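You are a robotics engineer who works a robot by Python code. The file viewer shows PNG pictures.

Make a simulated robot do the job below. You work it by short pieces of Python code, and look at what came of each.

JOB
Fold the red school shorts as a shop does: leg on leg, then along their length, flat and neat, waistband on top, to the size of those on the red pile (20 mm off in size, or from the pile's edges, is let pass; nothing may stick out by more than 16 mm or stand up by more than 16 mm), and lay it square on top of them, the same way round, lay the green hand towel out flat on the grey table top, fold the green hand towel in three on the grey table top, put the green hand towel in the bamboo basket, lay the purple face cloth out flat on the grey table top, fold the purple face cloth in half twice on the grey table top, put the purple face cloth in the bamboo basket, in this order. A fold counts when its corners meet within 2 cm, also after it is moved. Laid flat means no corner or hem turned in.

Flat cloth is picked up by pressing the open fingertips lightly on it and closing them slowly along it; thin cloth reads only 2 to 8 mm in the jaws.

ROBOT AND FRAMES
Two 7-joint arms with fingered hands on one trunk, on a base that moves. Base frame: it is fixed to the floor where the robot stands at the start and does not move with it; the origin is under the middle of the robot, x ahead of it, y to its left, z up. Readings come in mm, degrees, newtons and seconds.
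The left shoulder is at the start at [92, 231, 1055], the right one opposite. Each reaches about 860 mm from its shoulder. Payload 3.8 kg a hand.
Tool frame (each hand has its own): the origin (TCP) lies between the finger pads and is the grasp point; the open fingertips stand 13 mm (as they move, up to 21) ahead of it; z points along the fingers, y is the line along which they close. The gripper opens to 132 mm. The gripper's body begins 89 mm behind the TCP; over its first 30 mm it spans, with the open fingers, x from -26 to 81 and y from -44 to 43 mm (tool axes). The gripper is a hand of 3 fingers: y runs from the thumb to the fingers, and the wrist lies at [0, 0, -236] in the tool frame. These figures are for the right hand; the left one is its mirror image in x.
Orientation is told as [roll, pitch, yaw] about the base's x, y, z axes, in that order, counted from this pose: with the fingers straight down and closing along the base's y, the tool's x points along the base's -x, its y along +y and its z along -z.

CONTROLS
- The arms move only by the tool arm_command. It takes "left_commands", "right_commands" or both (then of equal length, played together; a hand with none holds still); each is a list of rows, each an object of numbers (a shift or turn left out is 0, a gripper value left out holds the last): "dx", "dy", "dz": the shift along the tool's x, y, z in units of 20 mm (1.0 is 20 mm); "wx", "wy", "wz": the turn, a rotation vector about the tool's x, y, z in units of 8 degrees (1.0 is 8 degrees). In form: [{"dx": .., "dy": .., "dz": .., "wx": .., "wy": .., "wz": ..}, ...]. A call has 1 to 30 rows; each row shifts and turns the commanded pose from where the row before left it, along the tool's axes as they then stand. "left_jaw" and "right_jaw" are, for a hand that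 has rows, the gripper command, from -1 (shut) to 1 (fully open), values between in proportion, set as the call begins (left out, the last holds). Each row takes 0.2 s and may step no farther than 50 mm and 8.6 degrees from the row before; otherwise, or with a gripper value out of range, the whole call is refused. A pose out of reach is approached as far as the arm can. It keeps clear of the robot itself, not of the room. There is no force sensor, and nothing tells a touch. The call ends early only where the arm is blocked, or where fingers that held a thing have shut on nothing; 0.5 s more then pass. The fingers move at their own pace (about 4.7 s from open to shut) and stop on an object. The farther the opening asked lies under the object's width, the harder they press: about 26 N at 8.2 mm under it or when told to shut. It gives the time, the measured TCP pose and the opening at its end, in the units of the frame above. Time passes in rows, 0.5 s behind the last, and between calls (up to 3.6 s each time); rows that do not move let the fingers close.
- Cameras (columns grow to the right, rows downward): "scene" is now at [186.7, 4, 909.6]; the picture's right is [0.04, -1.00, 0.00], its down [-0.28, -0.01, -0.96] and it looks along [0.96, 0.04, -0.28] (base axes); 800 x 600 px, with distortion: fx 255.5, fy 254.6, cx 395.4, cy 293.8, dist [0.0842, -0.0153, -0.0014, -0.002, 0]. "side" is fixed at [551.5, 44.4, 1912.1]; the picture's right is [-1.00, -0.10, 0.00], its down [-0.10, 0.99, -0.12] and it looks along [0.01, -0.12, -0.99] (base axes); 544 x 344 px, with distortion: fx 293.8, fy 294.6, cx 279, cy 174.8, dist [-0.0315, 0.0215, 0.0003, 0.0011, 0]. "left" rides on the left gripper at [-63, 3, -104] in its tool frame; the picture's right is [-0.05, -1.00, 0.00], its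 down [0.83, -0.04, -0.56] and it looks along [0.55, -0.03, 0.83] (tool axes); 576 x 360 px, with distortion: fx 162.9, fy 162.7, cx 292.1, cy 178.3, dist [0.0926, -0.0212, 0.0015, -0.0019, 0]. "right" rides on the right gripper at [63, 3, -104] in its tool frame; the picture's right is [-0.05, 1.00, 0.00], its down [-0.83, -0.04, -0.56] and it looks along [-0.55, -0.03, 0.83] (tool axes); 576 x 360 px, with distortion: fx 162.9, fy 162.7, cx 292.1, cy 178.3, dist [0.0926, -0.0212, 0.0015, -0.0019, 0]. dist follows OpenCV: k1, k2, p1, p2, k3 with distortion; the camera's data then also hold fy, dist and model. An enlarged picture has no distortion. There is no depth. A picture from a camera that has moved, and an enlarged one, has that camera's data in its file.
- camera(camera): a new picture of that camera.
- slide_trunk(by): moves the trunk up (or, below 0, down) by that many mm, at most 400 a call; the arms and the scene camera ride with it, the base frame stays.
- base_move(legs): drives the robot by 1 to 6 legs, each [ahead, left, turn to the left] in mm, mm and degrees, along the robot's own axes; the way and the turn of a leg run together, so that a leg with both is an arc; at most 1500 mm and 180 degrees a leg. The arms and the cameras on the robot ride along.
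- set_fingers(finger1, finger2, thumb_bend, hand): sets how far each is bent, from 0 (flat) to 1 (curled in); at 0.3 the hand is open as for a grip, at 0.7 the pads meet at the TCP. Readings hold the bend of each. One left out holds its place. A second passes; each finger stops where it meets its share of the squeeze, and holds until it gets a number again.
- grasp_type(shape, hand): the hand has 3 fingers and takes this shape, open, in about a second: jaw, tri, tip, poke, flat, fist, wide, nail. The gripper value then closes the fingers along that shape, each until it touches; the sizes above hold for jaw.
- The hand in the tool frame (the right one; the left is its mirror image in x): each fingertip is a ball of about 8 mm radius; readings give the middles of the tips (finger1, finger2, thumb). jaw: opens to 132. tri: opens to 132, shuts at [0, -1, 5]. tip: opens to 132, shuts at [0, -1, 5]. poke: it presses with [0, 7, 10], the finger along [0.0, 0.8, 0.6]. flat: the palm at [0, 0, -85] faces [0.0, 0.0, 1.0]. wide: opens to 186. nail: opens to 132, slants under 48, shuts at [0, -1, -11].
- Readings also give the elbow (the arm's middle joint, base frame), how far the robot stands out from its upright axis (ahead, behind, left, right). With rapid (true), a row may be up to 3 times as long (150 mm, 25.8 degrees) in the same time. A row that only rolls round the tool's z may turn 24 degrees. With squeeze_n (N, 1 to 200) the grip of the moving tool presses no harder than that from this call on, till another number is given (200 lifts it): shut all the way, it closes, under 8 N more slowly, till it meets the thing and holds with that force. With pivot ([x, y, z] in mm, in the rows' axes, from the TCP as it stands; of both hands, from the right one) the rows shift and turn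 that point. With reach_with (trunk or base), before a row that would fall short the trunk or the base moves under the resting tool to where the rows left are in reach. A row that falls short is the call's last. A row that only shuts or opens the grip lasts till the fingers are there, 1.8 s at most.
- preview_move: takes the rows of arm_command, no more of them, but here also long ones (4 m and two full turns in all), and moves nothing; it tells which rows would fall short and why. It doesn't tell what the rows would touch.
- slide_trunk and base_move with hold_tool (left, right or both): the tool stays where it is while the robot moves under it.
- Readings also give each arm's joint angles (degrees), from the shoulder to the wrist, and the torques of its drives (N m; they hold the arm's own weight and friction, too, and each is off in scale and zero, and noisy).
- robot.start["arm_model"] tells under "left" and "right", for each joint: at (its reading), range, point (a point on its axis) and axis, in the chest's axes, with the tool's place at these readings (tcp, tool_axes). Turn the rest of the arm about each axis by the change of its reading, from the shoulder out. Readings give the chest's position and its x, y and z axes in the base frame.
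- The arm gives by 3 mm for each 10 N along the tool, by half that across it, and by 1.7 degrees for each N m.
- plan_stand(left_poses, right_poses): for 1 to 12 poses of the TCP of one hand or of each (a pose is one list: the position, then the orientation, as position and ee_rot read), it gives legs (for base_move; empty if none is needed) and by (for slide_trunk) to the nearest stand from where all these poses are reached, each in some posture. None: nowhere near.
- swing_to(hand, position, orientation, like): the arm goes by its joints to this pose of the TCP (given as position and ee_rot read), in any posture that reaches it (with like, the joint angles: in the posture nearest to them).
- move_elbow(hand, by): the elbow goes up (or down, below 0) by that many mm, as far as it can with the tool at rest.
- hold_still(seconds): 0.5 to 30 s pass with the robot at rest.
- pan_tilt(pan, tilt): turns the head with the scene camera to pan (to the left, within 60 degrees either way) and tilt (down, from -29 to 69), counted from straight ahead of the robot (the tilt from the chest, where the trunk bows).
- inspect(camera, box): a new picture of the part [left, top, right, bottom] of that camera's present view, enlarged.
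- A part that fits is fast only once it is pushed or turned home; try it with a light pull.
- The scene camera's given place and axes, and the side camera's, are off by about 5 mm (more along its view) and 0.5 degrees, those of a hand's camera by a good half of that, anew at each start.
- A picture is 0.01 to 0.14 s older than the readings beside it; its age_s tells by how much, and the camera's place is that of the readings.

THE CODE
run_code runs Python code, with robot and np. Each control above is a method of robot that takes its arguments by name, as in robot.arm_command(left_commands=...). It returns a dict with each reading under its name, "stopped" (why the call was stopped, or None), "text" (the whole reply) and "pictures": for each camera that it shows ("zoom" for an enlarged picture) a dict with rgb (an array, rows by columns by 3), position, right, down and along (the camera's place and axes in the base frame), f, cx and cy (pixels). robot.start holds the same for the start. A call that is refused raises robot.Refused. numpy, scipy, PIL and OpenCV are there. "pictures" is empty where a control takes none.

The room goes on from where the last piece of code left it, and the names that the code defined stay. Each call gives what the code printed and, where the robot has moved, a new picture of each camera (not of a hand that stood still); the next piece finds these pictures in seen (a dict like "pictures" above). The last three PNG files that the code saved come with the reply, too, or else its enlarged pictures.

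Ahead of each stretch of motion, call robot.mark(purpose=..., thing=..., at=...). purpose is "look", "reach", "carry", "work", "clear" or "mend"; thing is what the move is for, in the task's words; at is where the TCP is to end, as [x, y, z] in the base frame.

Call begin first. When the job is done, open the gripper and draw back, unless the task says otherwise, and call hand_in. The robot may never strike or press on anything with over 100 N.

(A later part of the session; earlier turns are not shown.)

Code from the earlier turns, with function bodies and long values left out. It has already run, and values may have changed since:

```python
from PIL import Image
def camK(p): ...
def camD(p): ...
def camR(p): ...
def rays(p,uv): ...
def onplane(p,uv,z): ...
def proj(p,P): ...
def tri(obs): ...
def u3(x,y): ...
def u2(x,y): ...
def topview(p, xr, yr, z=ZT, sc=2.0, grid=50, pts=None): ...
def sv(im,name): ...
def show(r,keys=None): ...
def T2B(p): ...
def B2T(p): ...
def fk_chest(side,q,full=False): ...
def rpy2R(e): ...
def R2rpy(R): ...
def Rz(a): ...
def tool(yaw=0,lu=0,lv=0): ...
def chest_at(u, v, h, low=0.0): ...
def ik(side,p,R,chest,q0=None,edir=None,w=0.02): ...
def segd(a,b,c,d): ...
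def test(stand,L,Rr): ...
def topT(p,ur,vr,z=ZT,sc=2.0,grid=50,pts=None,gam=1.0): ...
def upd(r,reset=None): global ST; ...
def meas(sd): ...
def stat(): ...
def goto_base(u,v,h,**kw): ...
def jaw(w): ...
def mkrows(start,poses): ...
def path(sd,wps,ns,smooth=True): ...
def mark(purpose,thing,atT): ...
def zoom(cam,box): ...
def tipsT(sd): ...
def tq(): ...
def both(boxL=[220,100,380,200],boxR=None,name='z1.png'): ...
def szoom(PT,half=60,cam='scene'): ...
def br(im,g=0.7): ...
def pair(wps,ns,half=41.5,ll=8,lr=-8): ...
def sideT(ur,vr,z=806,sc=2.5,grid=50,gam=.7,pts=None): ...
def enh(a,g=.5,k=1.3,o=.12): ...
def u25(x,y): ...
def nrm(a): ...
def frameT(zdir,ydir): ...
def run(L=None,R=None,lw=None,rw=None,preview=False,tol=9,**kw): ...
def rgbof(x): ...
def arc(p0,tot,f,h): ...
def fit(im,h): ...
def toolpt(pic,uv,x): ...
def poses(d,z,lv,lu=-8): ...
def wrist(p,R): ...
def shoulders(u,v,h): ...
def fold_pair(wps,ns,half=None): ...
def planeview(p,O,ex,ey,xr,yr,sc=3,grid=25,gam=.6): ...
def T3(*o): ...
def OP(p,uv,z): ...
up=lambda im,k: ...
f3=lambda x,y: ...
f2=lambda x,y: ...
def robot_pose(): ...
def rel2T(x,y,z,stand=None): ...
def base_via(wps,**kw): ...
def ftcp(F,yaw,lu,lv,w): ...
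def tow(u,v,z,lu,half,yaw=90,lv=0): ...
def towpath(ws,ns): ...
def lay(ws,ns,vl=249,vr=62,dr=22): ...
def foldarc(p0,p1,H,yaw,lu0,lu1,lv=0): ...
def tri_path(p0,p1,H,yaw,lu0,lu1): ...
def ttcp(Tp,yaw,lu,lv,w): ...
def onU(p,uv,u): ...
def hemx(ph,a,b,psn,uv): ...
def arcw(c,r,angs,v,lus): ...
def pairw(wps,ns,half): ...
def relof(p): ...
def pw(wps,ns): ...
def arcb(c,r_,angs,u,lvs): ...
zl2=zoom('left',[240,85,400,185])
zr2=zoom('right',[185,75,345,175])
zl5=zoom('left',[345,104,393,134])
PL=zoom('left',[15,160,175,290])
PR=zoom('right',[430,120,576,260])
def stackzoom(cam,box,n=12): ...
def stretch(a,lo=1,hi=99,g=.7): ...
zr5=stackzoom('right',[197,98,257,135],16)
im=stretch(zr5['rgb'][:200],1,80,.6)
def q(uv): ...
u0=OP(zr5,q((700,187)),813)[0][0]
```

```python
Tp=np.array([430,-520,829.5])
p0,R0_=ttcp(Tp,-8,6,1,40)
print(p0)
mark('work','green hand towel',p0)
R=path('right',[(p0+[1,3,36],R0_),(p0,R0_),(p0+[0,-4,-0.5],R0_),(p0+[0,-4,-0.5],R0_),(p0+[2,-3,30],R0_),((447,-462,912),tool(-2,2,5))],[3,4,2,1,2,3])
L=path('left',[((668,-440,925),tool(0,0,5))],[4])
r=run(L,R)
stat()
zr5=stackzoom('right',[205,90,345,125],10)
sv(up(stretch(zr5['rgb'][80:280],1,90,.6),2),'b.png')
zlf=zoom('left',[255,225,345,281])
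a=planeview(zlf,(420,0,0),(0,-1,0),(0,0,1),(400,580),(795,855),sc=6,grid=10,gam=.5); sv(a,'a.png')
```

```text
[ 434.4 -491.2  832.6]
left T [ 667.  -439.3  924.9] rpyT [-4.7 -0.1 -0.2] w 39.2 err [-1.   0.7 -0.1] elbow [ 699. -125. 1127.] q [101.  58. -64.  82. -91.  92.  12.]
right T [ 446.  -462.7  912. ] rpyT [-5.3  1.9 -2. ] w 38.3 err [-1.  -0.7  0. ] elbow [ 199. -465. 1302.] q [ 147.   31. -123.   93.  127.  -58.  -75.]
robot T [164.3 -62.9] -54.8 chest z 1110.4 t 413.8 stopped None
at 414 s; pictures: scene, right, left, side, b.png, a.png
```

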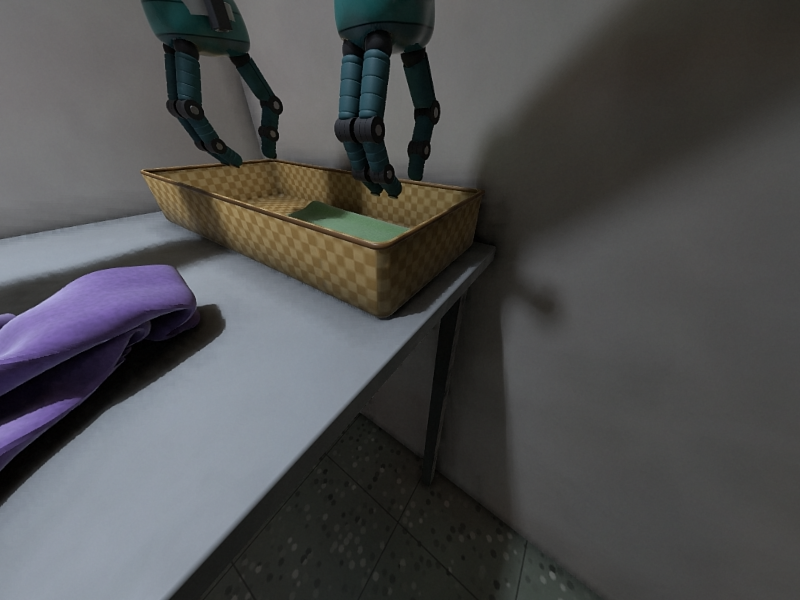

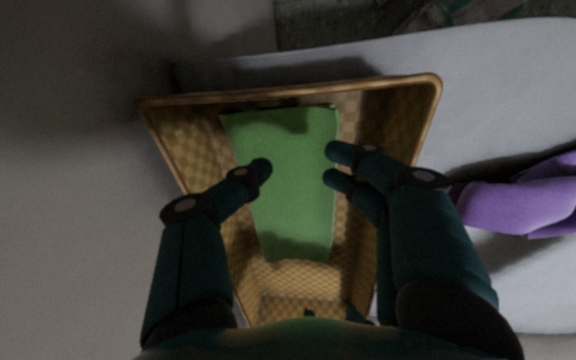

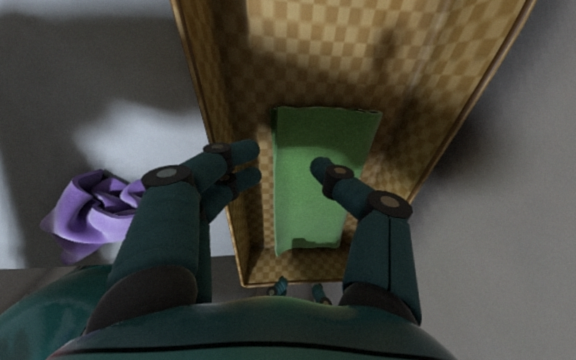

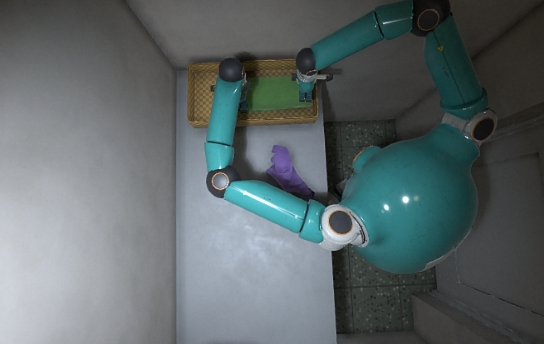

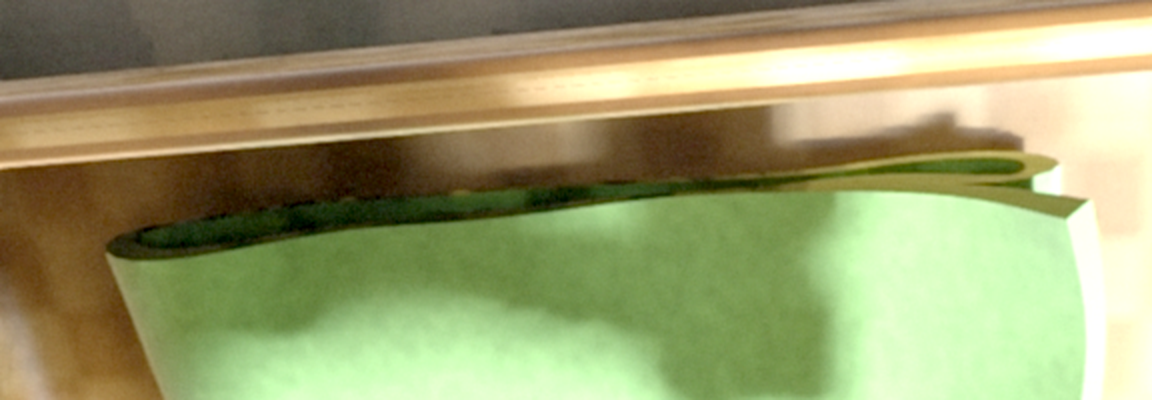

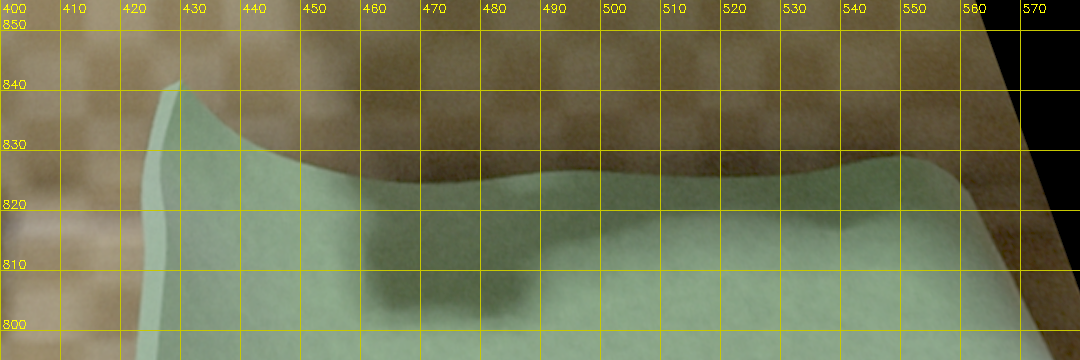

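```python
PL=stackzoom('left',[35,160,155,270],4); PR=stackzoom('right',[440,135,576,250],4); PS=stackzoom('scene',[0,255,215,480],4); PT=stackzoom('side',[262,140,322,203],6)
f=lambda p,g=.6: stretch(p['rgb'],0.5,99.5,g)
sv(np.hstack([up(f(PL),1.5),up(f(PR),1.5)]),'a.png')
sv(f(PS,.55),'b.png'); sv(up(f(PT),2),'c.png')
```

```text
Traceback (most recent call last):
  File "code201", line 4, in <module>
    sv(np.hstack([up(f(PL),1.5),up(f(PR),1.5)]),'a.png')
                  ~~^^^^^^^^^^^
  File "code107", line 3, in <lambda>
    up=lambda im,k: np.array(Image.fromarray(im).resize((im.shape[1]*k,im.shape[0]*k),Image.LANCZOS))
                             ~~~~~~~~~~~~~~~~~~~~~~~~~~^^^^^^^^^^^^^^^^^^^^^^^^^^^^^^^^^^^^^^^^^^^^^
TypeError: 'float' object cannot be interpreted as an integer
at 414 s; pictures: 987_zoom.png, 988_zoom.png, 989_zoom.png
```

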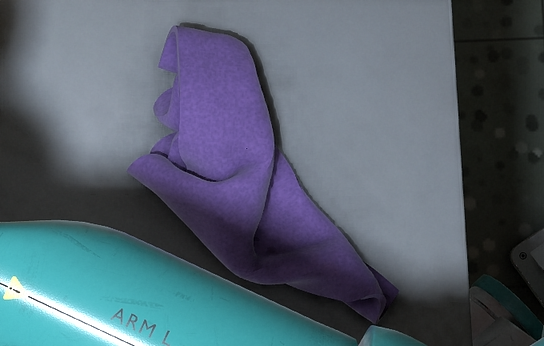

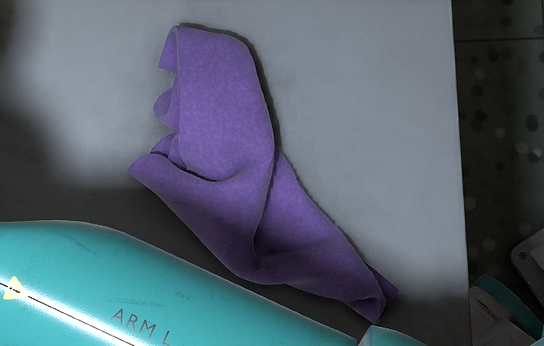

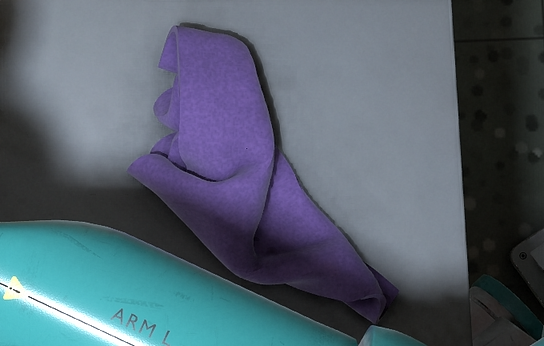

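```python
up=lambda im,k: np.array(Image.fromarray(im).resize((int(im.shape[1]*k),int(im.shape[0]*k)),Image.LANCZOS))
sv(np.hstack([up(f(PL),1.5),up(f(PR),1.5)]),'a.png')
sv(f(PS,.55),'b.png'); sv(up(f(PT),2),'c.png')
```

```text
at 414 s; pictures: a.png, b.png, c.png
```

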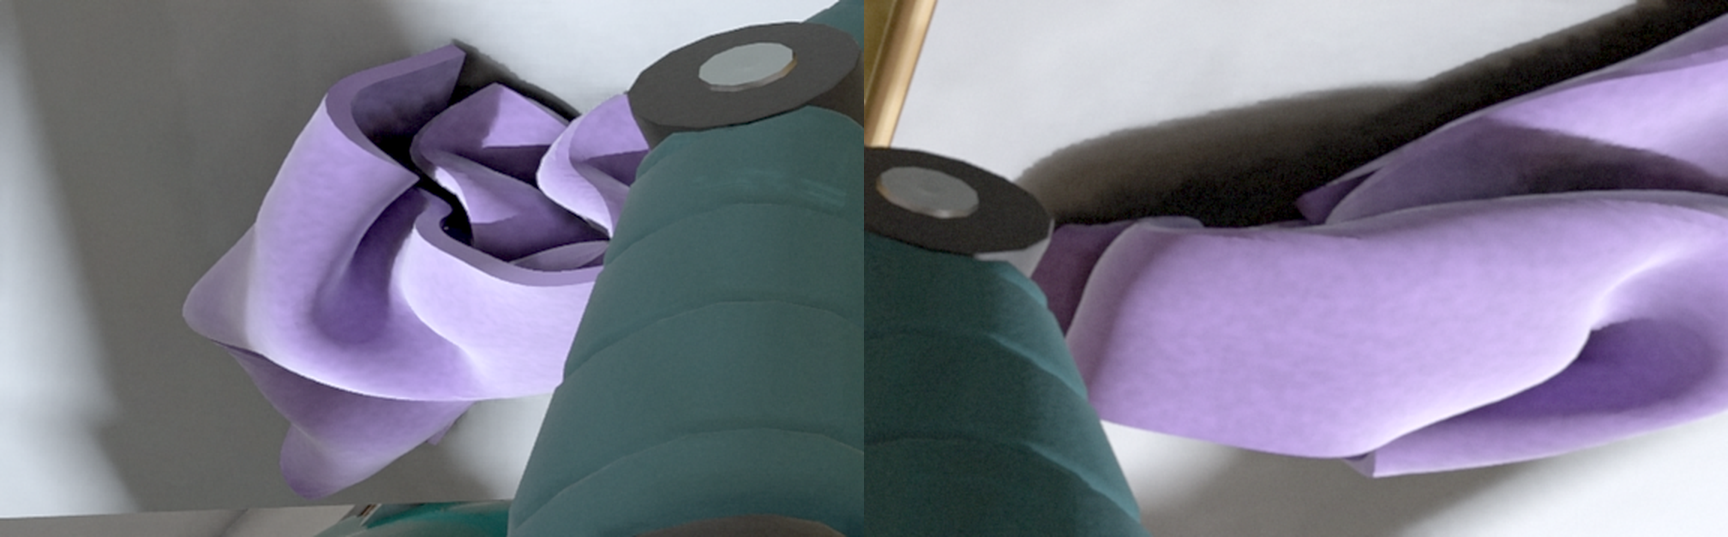

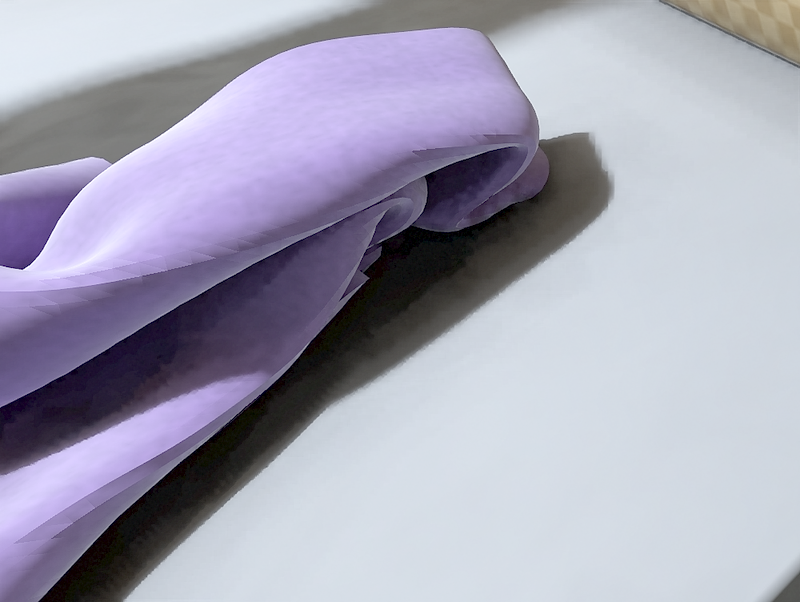

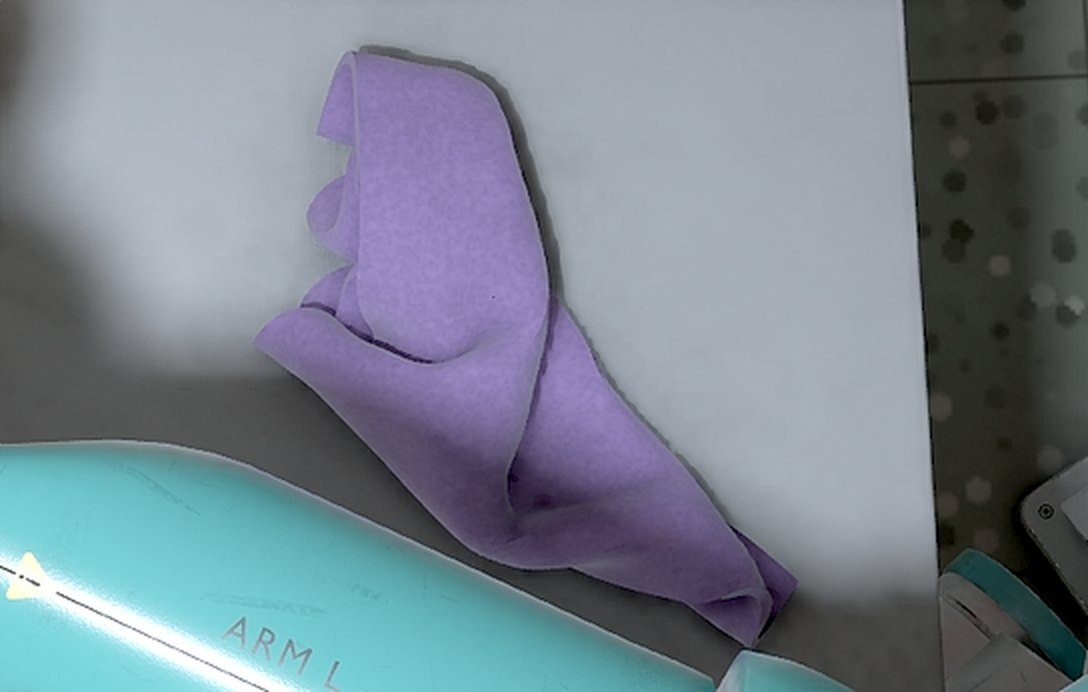

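```python
k=1.5
print('A corner',[OP(PL,(461/k,50/k),z)[0].round(0) for z in (802,810,818)])
print('A turn',T3((PL,(328/k,105/k)),(PT,(254/2,345/2))))
print('A turn',[OP(PL,(328/k,105/k),z)[0].round(0) for z in (810,820,830,840)])
print('hem pt (420,180)',[OP(PL,(420/k,180/k),z)[0].round(0) for z in (820,830,840,850)])
print('hem top',[OP(PL,(520/k,282/k),z)[0].round(0) for z in (840,850,860,870)])
print('lobe2',[OP(PL,(497/k,85/k),z)[0].round(0) for z in (802,810)])
for nm,uv in dict(tipA=(254,345),lobe=(302,303),B=(317,134),Btop=(352,52),C=(798,582),C2=(755,647)).items():
    print(nm,[OP(PT,(uv[0]/2,uv[1]/2),z)[0].round(0) for z in (802,830,860)])
print('D?',OP(PR,((1300-864)/k,207/k),803),OP(PS,(380,250),803))
print(B2T(PL['position']))
```

```text
A corner [array([ 594., -194.,  802.]), array([ 599., -202.,  810.]), array([ 604., -210.,  818.])]
A turn (array([ 595., -182.,  830.]), [0.9, 0.9])
A turn [array([ 581., -159.,  810.]), array([ 588., -171.,  820.]), array([ 594., -184.,  830.]), array([ 601., -196.,  840.])]
hem pt (420,180) [array([ 562., -180.,  820.]), array([ 570., -192.,  830.]), array([ 578., -204.,  840.]), array([ 586., -216.,  850.])]
hem top [array([ 540., -210.,  840.]), array([ 550., -222.,  850.]), array([ 560., -233.,  860.]), array([ 570., -245.,  870.])]
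lobe2 [array([ 582., -197.,  802.]), array([ 587., -205.,  810.])]
tipA [array([ 597., -186.,  802.]), array([ 596., -182.,  830.]), array([ 595., -178.,  860.])]
lobe [array([ 580., -200.,  802.]), array([ 579., -196.,  830.]), array([ 578., -191.,  860.])]
B [array([ 572., -259.,  802.]), array([ 572., -254.,  830.]), array([ 571., -248.,  860.])]
Btop [array([ 559., -288.,  802.]), array([ 559., -282.,  830.]), array([ 558., -275.,  860.])]
C [array([413., -96., 802.]), array([417., -94., 830.]), array([420., -93., 860.])]
C2 [array([429., -74., 802.]), array([432., -73., 830.]), array([436., -72., 860.])]
D? [[ 528.3 -200.3  803. ]] [[ 538.9 -225.1  803. ]]
[ 730.4 -427.5 1028.8]
at 414 s; pictures: none, as the robot has not moved
```

```python
mark('reach','purple face cloth',(582,-176,835))
L=path('left',[((640,-330,935),tool(-18,0,2)),((600,-205,905),tool(-40,0,0)),((590,-180,888),tool(-46,0,0))],[3,4,2])
r=run(L,None,lw=40)
stat()
zl2=zoom('left',[200,90,400,215]); sv(up(f(zl2),2),'b.png')
PT=stackzoom('side',[262,140,322,203],3)
```

```text
left T [ 589.6 -179.7  888.3] rpyT [  0.1  -0.2 -45.8] w 40.6 err [-0.4  0.3  0.3] elbow [ 716.   88. 1166.] q [ 82.  96. -58. 140. -85.  82. -15.]
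right T [ 445.9 -463.3  911.9] rpyT [-5.2  1.9 -2.1] w 38.3 err [-1.1 -1.3 -0.1] elbow [ 200. -465. 1302.] q [ 146.   31. -123.   92.  127.  -58.  -75.]
robot T [164.3 -63. ] -54.8 chest z 1112.0 t 416.0 stopped None
at 416 s; pictures: scene, left, side, b.png
```

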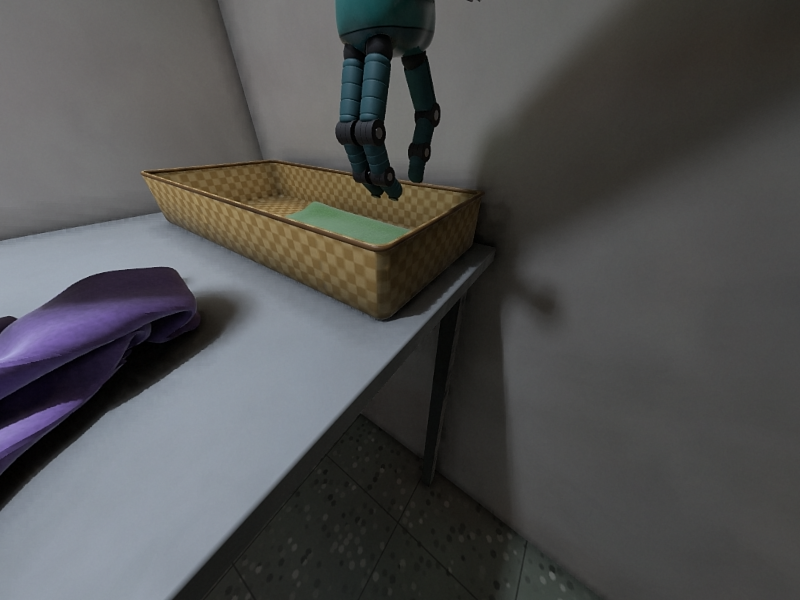

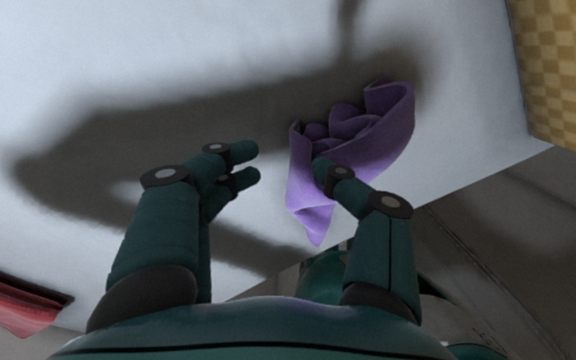

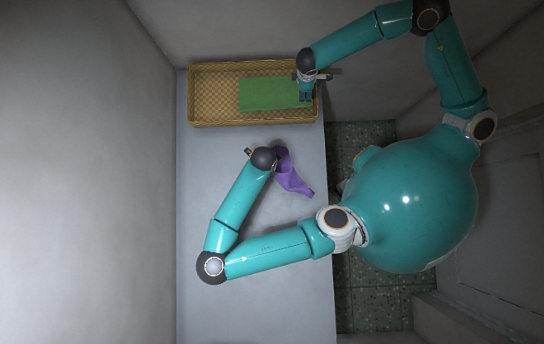

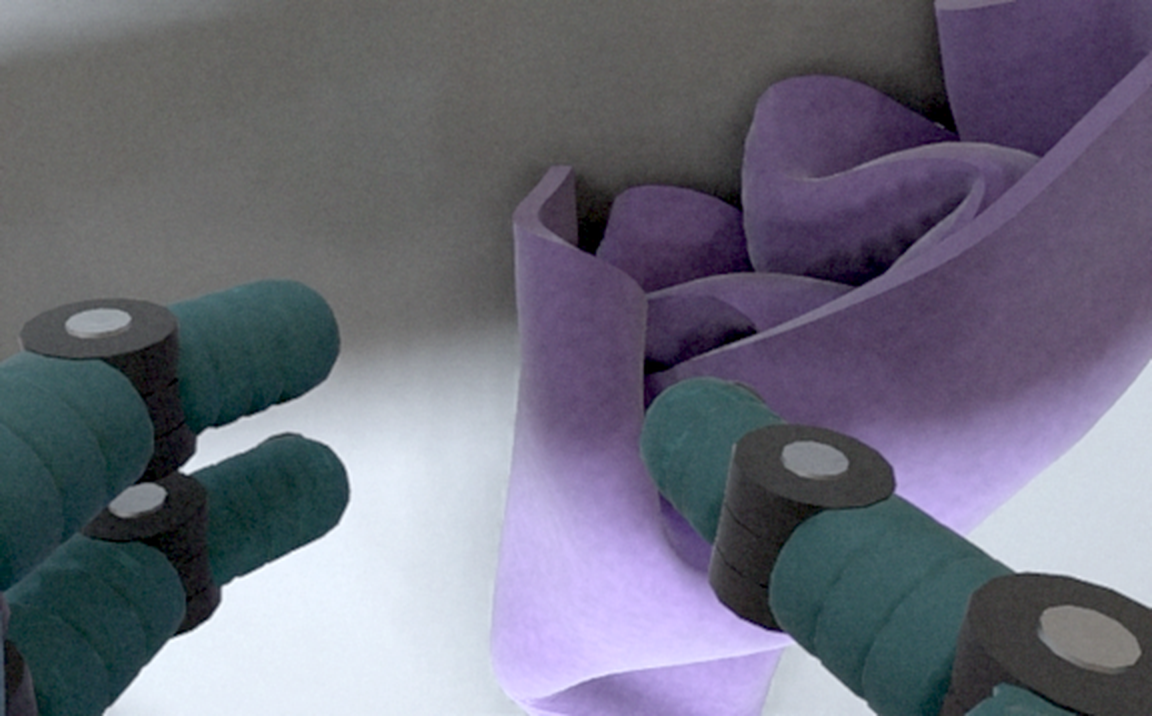

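```python
h=lambda x,y:(x/2,y/2); g=lambda x,y:(x/k,y/k)
print('corner',T3((zl2,h(570,168)),(PL,g(465,55))))
print('turn',T3((zl2,h(515,220)),(PL,g(326,98))))
print('inner end',T3((zl2,h(645,295)),(PL,g(420,180))))
print('valley hem',T3((zl2,h(648,378)),(PL,g(418,224))))
print('lobe2 top',[OP(zl2,h(660,190),z)[0].round(0) for z in(810,820)])
print('lobe upper',[OP(zl2,h(750,275),z)[0].round(0) for z in(825,835)], T3((zl2,h(648,297)),(PL,g(437,172))))
for uv in((520,350),(500,600),(645,350),(660,500)): print(uv,[OP(zl2,h(*uv),z)[0].round(0) for z in(825,835,845)])
print(tipsT('left').round(0))
```

```text
corner (array([ 595., -195.,  804.]), [1.5, 1.5])
turn (array([ 601., -187.,  833.]), [1.9, 1.9])
inner end (array([ 575., -195.,  833.]), [2.4, 2.4])
valley hem (array([ 560., -185.,  832.]), [3.8, 3.8])
lobe2 top [array([ 583., -206.,  810.]), array([ 586., -206.,  820.])]
lobe upper [array([ 564., -210.,  825.]), array([ 568., -210.,  835.])] (array([ 572., -194.,  827.]), [2.0, 2.0])
(520, 350) [array([ 582., -168.,  825.]), array([ 585., -172.,  835.]), array([ 588., -175.,  845.])]
(500, 600) [array([ 540., -123.,  825.]), array([ 546., -128.,  835.]), array([ 551., -134.,  845.])]
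(645, 350) [array([ 566., -186.,  825.]), array([ 570., -188.,  835.]), array([ 574., -190.,  845.])]
(660, 500) [array([ 536., -166.,  825.]), array([ 542., -170.,  835.]), array([ 548., -173.,  845.])]
[[ 618. -170.  884.]
 [ 601. -151.  883.]
 [ 569. -200.  885.]]
at 416 s; pictures: none, as the robot has not moved
```

```python
Tp=np.array([561,-190,829.5])
p0,R0_=ttcp(Tp,-46,0,0,40.6); print(p0)
r=run(path('left',[(p0+[2,1,22],R0_),(p0,R0_)],[2,3]),None)
zl2=zoom('left',[220,100,380,200]); a=f(zl2)
L=path('left',[ttcp(Tp,-46,0,0,30),ttcp(Tp+[1,1,0],-46,0,0,12)],[2,5],smooth=False)
r=run(L,None,lw=1,squeeze_n=12)
stat()
zl2=zoom('left',[220,100,380,200]); sv(np.hstack([a,f(zl2)]),'b.png')
```

```text
[ 582.1 -169.6  833.5]
left T [ 572.5 -178.6  834.4] rpyT [ -0.   -0.2 -46.3] w 0.0 err [-0.3 -0.   0.9] elbow [ 723.   71. 1138.] q [ 78.  91. -65. 142. -96.  78.  -9.]
right T [ 445.9 -463.2  911.9] rpyT [-5.2  1.9 -2.1] w 38.3 err [-1.1 -1.2 -0.1] elbow [ 199. -465. 1302.] q [ 146.   31. -123.   92.  127.  -58.  -75.]
robot T [164.3 -63. ] -54.8 chest z 1111.5 t 419.4 stopped None
at 419 s; pictures: scene, left, side, b.png
```

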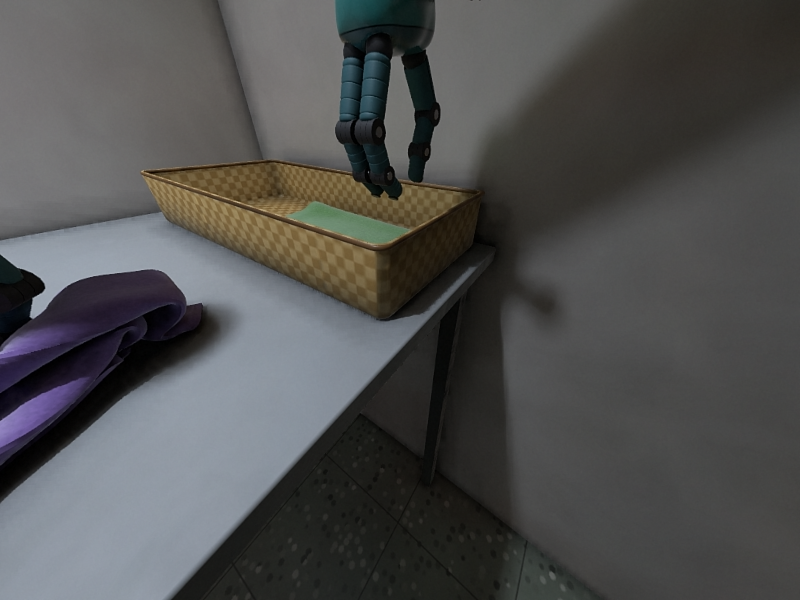

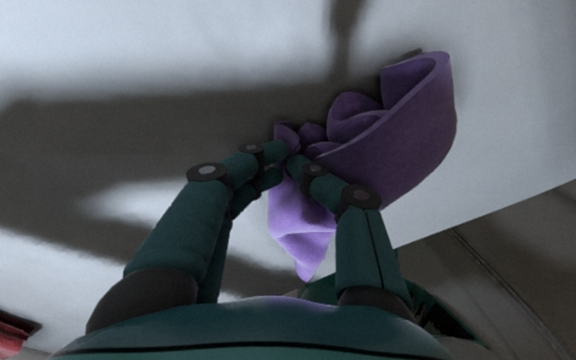

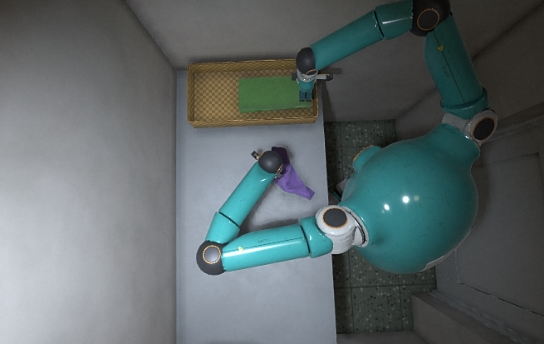

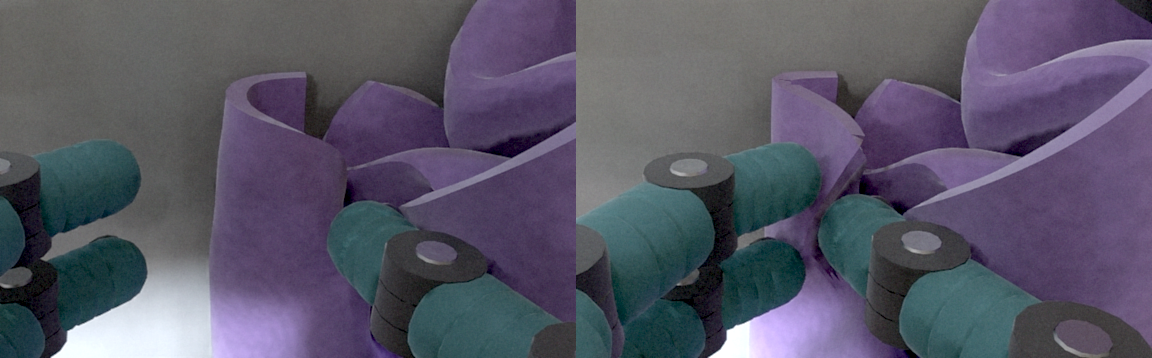

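```python
zl2=zoom('left',[265,115,325,190]); a=f(zl2)
mark('work','purple face cloth',(640,120,880))
r=run(path('left',[((582,-168,862),None),((596,-150,882),tool(-44,0,0))],[2,2]),None)
stat()
zl2=zoom('left',[220,100,380,200]); sv(np.hstack([a,f(zl2)]),'b.png')
```

```text
left T [ 595.  -149.4  882.9] rpyT [  0.1   0.1 -44.2] w 0.0 err [-1.   0.6  0.9] elbow [ 702.  122. 1186.] q [ 80. 103. -60. 144. -85.  77. -17.]
right T [ 445.8 -463.   912. ] rpyT [-5.2  1.9 -2.1] w 38.3 err [-1.2 -1.   0. ] elbow [ 199. -465. 1302.] q [ 146.   31. -123.   92.  127.  -58.  -75.]
robot T [164.3 -63. ] -54.8 chest z 1111.5 t 420.6 stopped None
at 421 s; pictures: scene, left, side, b.png
```

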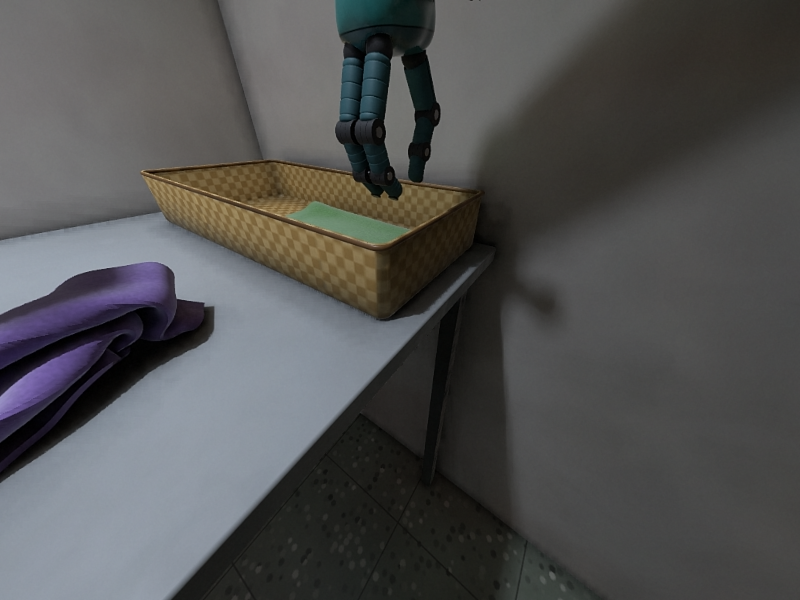

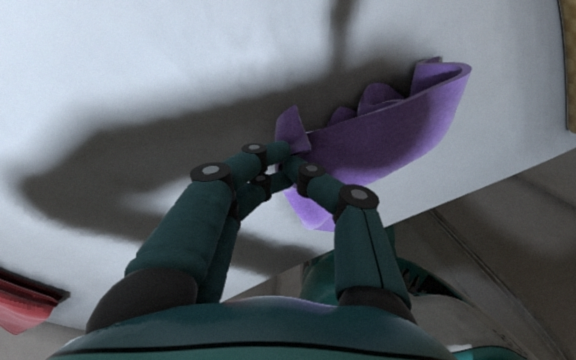

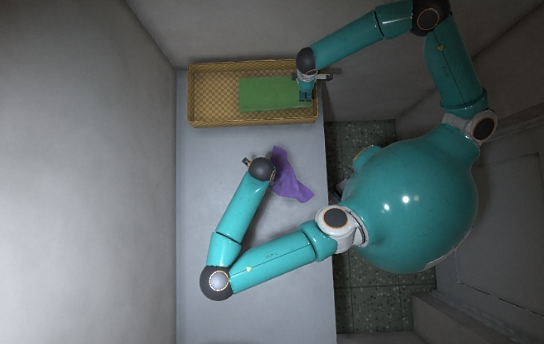

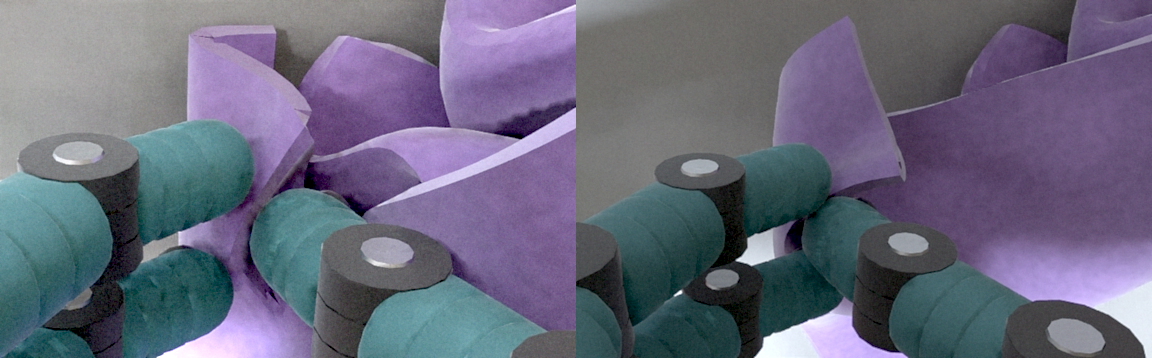

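```python
r=goto_base(192,-120,0)
stat()
sv(sideT((370,800),(-330,300),z=812,sc=1.8,grid=50),'c.png')
zs=zoom('scene',[0,180,600,560]); sv(br(zs['rgb']),'a.png')
```

```text
left T [514.4 176.5 882.5] rpyT [ 0.1  0.1 10.4] w 0.0 err [0. 0. 0.] elbow [ 357.  421. 1185.] q [ 80. 103. -60. 143. -85.  77. -17.]
right T [ 683.2 -126.2  912.5] rpyT [-5.2  1.9 52.5] w 38.3 err [0. 0. 0.] elbow [ 543. -328. 1302.] q [ 146.   31. -123.   92.  127.  -58.  -75.]
robot T [ 197.7 -121.2] -0.4 chest z 1111.5 t 423.9 stopped None
at 424 s; pictures: scene, right, left, side, c.png, a.png
```

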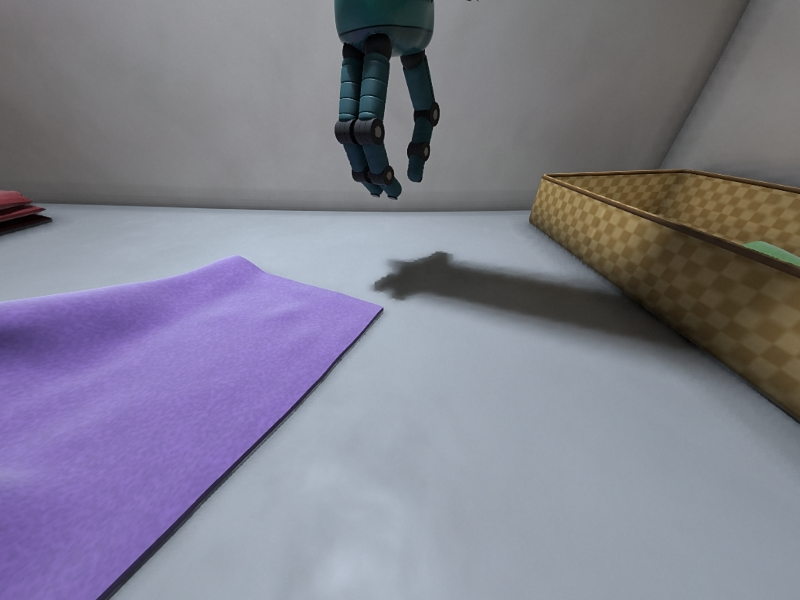

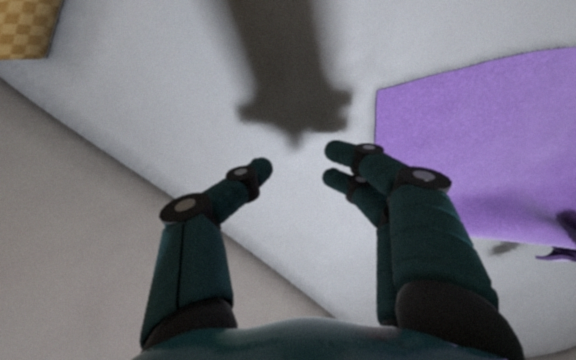

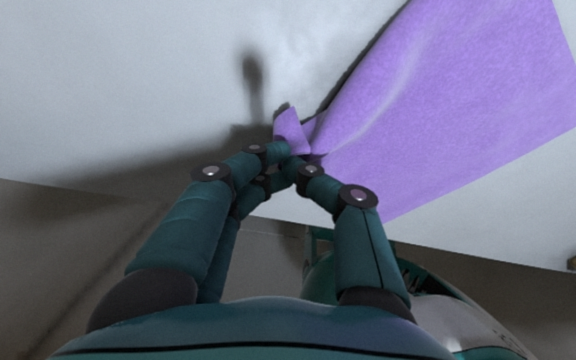

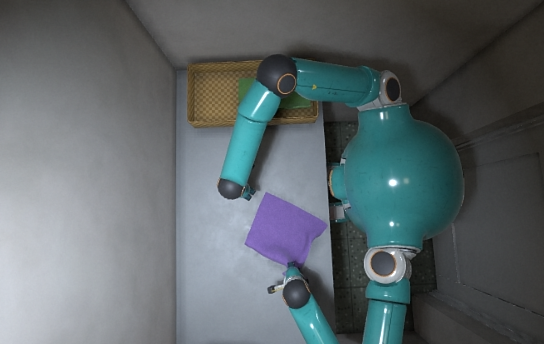

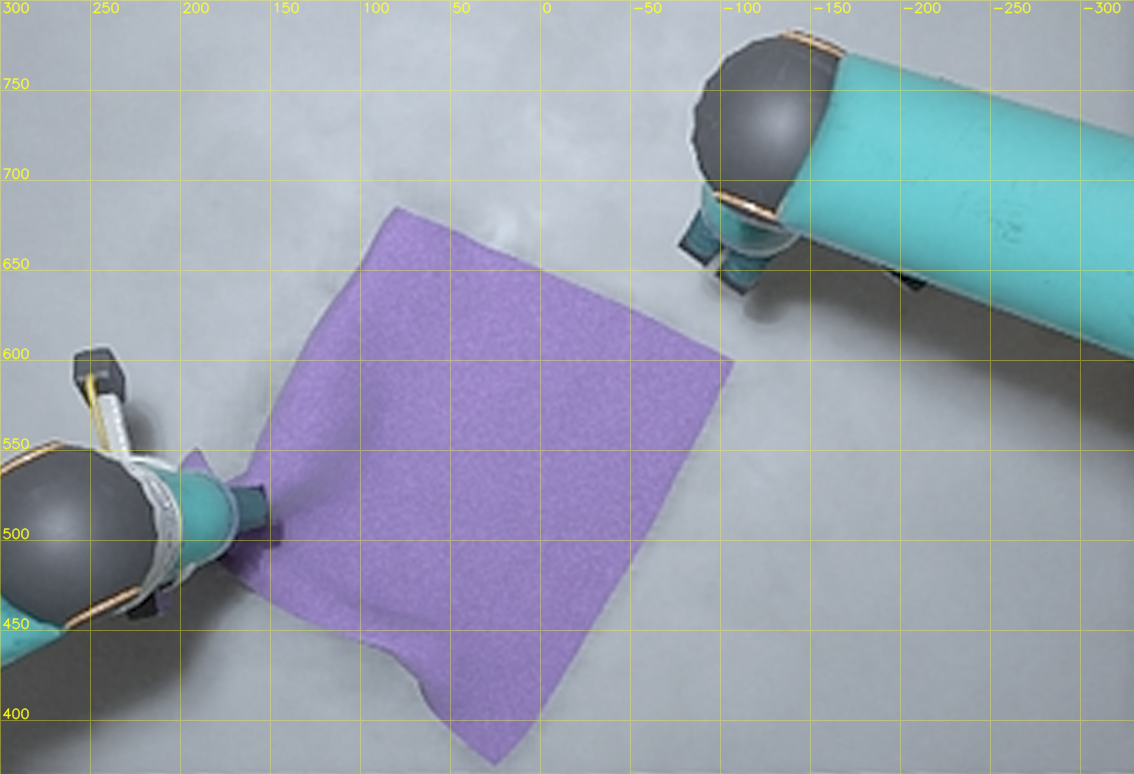

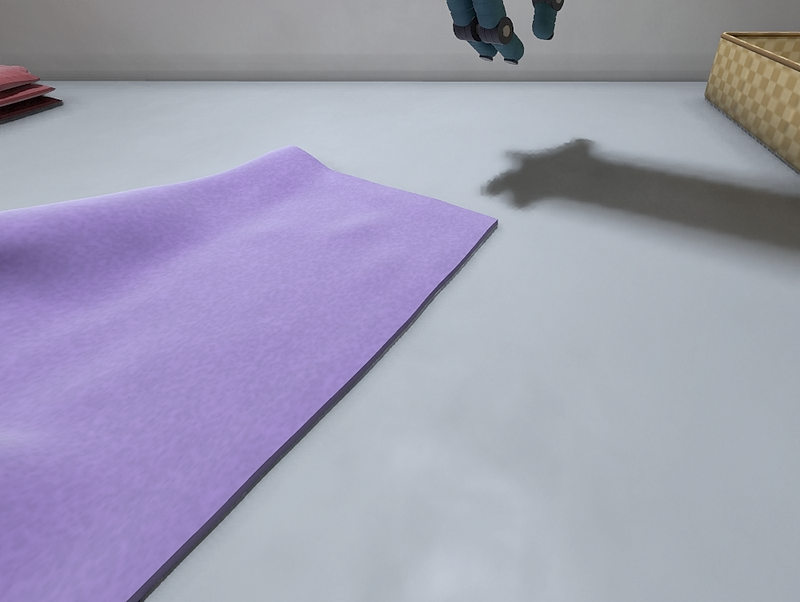

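```python
pr=seen['right']; ps_=seen['scene']
print(OP(pr,(378,89),804),OP(ps_,(383,307),804),OP(pr,(374,140),804),OP(pr,(480,62),804))
zl2=zoom('left',[250,70,390,200]); sv(up(f(zl2),1.5),'b.png')
zs=zoom('scene',[150,230,400,330]); sv(br(zs['rgb']),'a.png')
```

```text
[[ 591.1 -106.2  804. ]] [[ 596.5 -108.7  804. ]] [[618.6 -56.2 804. ]] [[514.3 -67.2 804. ]]
at 424 s; pictures: b.png, a.png
```

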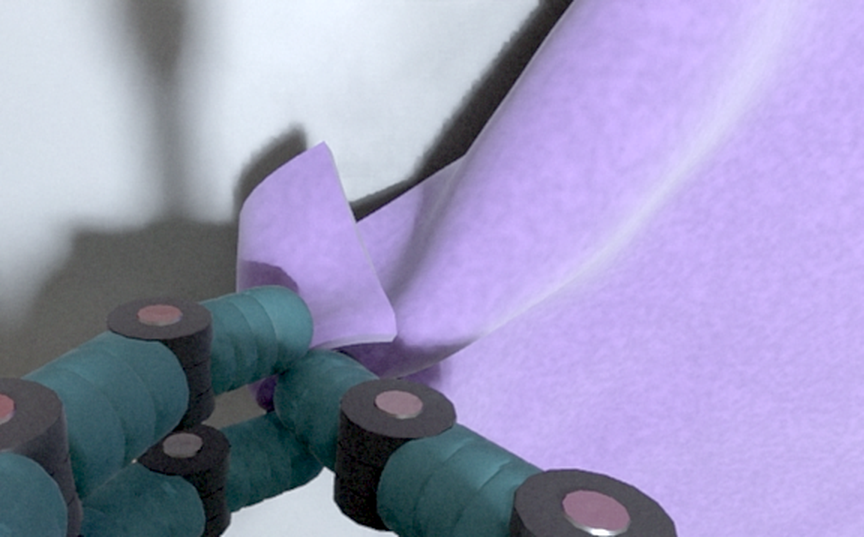

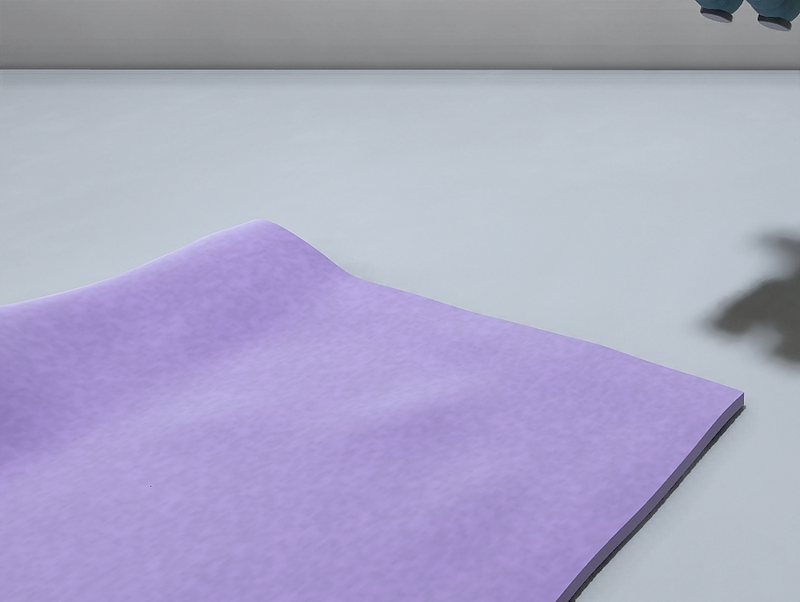

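```python
F=np.array([569,-64,816.2])
p0,R0_=ftcp(F,63,-3.5,1.8,38.3); print(p0)
mark('reach','purple face cloth',p0)
r=run(None,path('right',[(p0+[25,-12,50],R0_),(p0+[2,-1,16],R0_),(p0,R0_)],[3,2,2]))
mark('work','purple face cloth',p0+[32,-132,0])
d=np.array([32,-132,0.])
R=path('right',[(p0+d*0.5,None),(p0+d,None)],[5,5])
L=path('left',[((538,122,872),tool(35,0,0)),((566,66,846),tool(60,0,0))],[5,5])
r=run(L,R)
stat()
sv(sideT((370,850),(-330,300),z=805,sc=1.8,grid=50),'c.png')
zl2=zoom('left',[200,60,420,197]); sv(up(f(zl2),1.5),'b.png')
```

```text
[592.8 -76.1 823.1]
left T [566.3  64.9 846.2] rpyT [ 0.2  0.1 60. ] w 0.0 err [ 0.3 -1.1  0.2] elbow [ 492.  354. 1098.] q [ 86.  72. -64. 133. -95.  88.  51.]
right T [ 625.4 -207.9  822.6] rpyT [-3.9 -0.1 63. ] w 38.4 err [ 0.5  0.3 -0.5] elbow [ 555. -403. 1272.] q [ 139.   43. -127.  116.  101.  -44.  -66.]
robot T [ 197.7 -121.2] -0.4 chest z 1110.7 t 428.7 stopped None
at 429 s; pictures: scene, right, left, side, c.png, b.png
```

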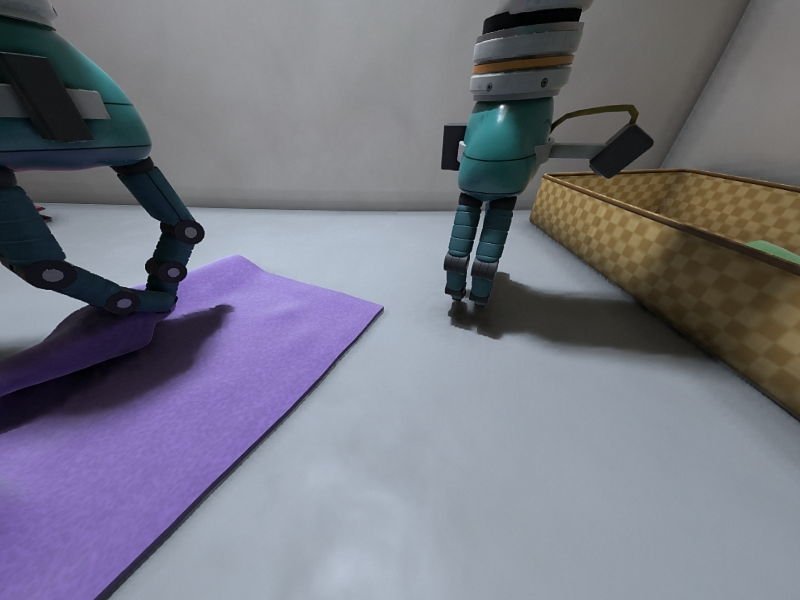

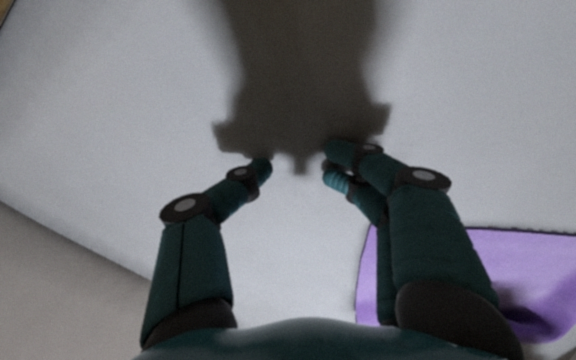

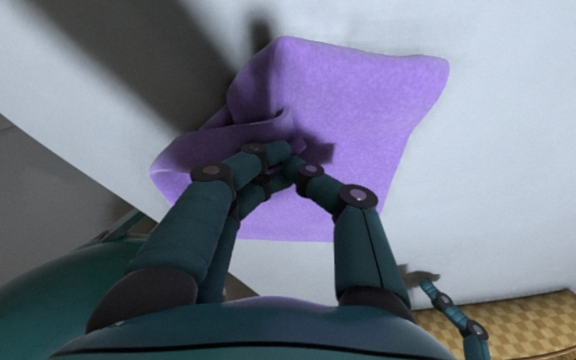

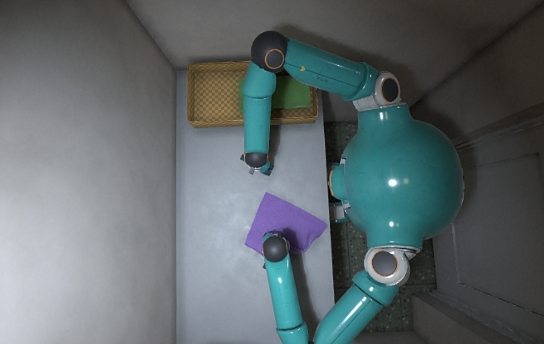

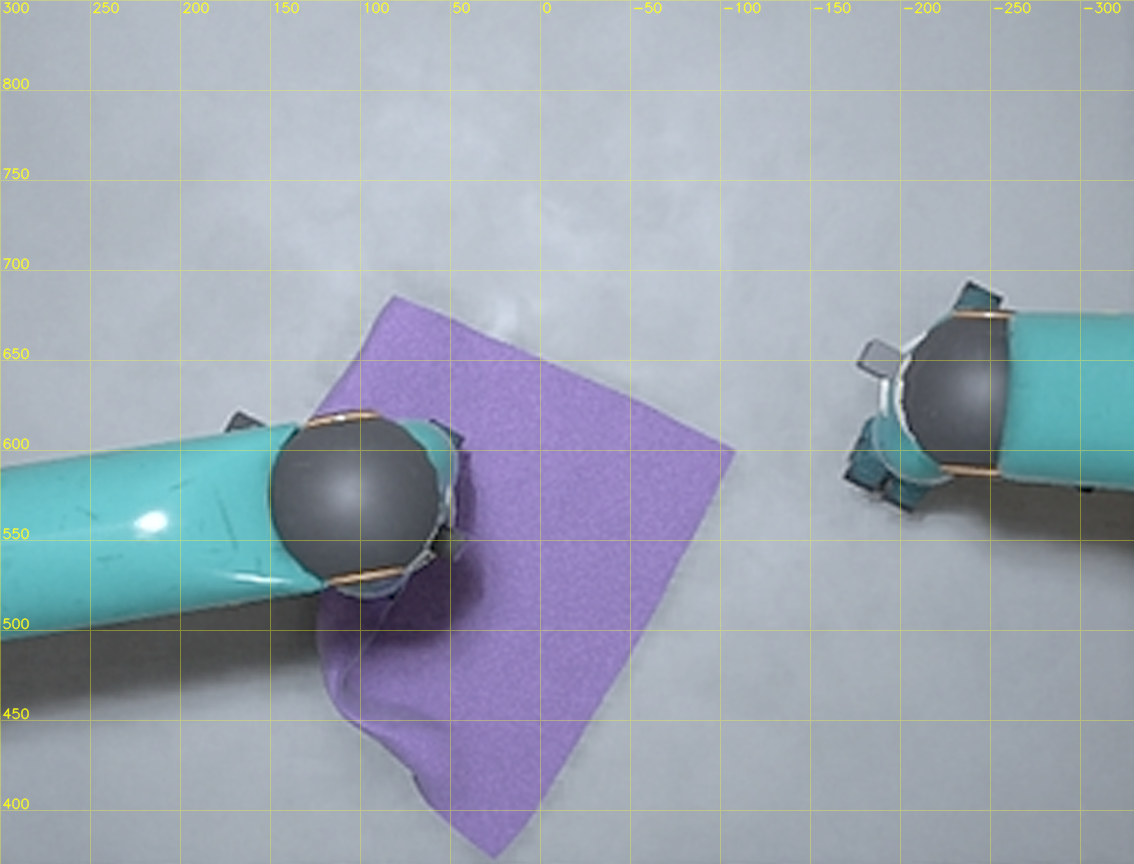

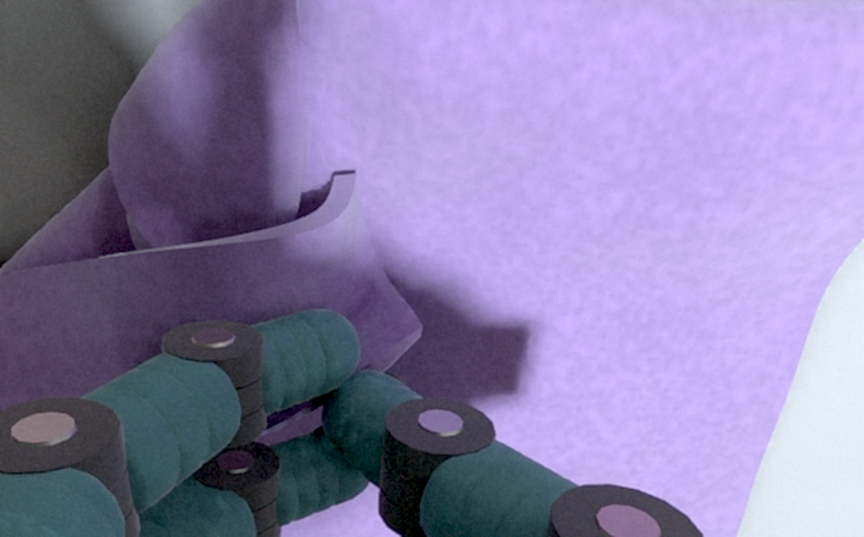

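```python
pr2=seen['right']
zr2=zoom('right',[340,200,420,250]); sv(up(f(zr2),1.5),'b.png')
zs=zoom('scene',[420,265,520,340]); sv(br(zs['rgb']),'a.png')
print(tipsT('right').round(1))
```

```text
[[ 597.  -206.2  815.2]
 [ 607.2 -186.2  815.5]
 [ 649.9 -220.5  820.4]]
at 429 s; pictures: b.png, a.png
```

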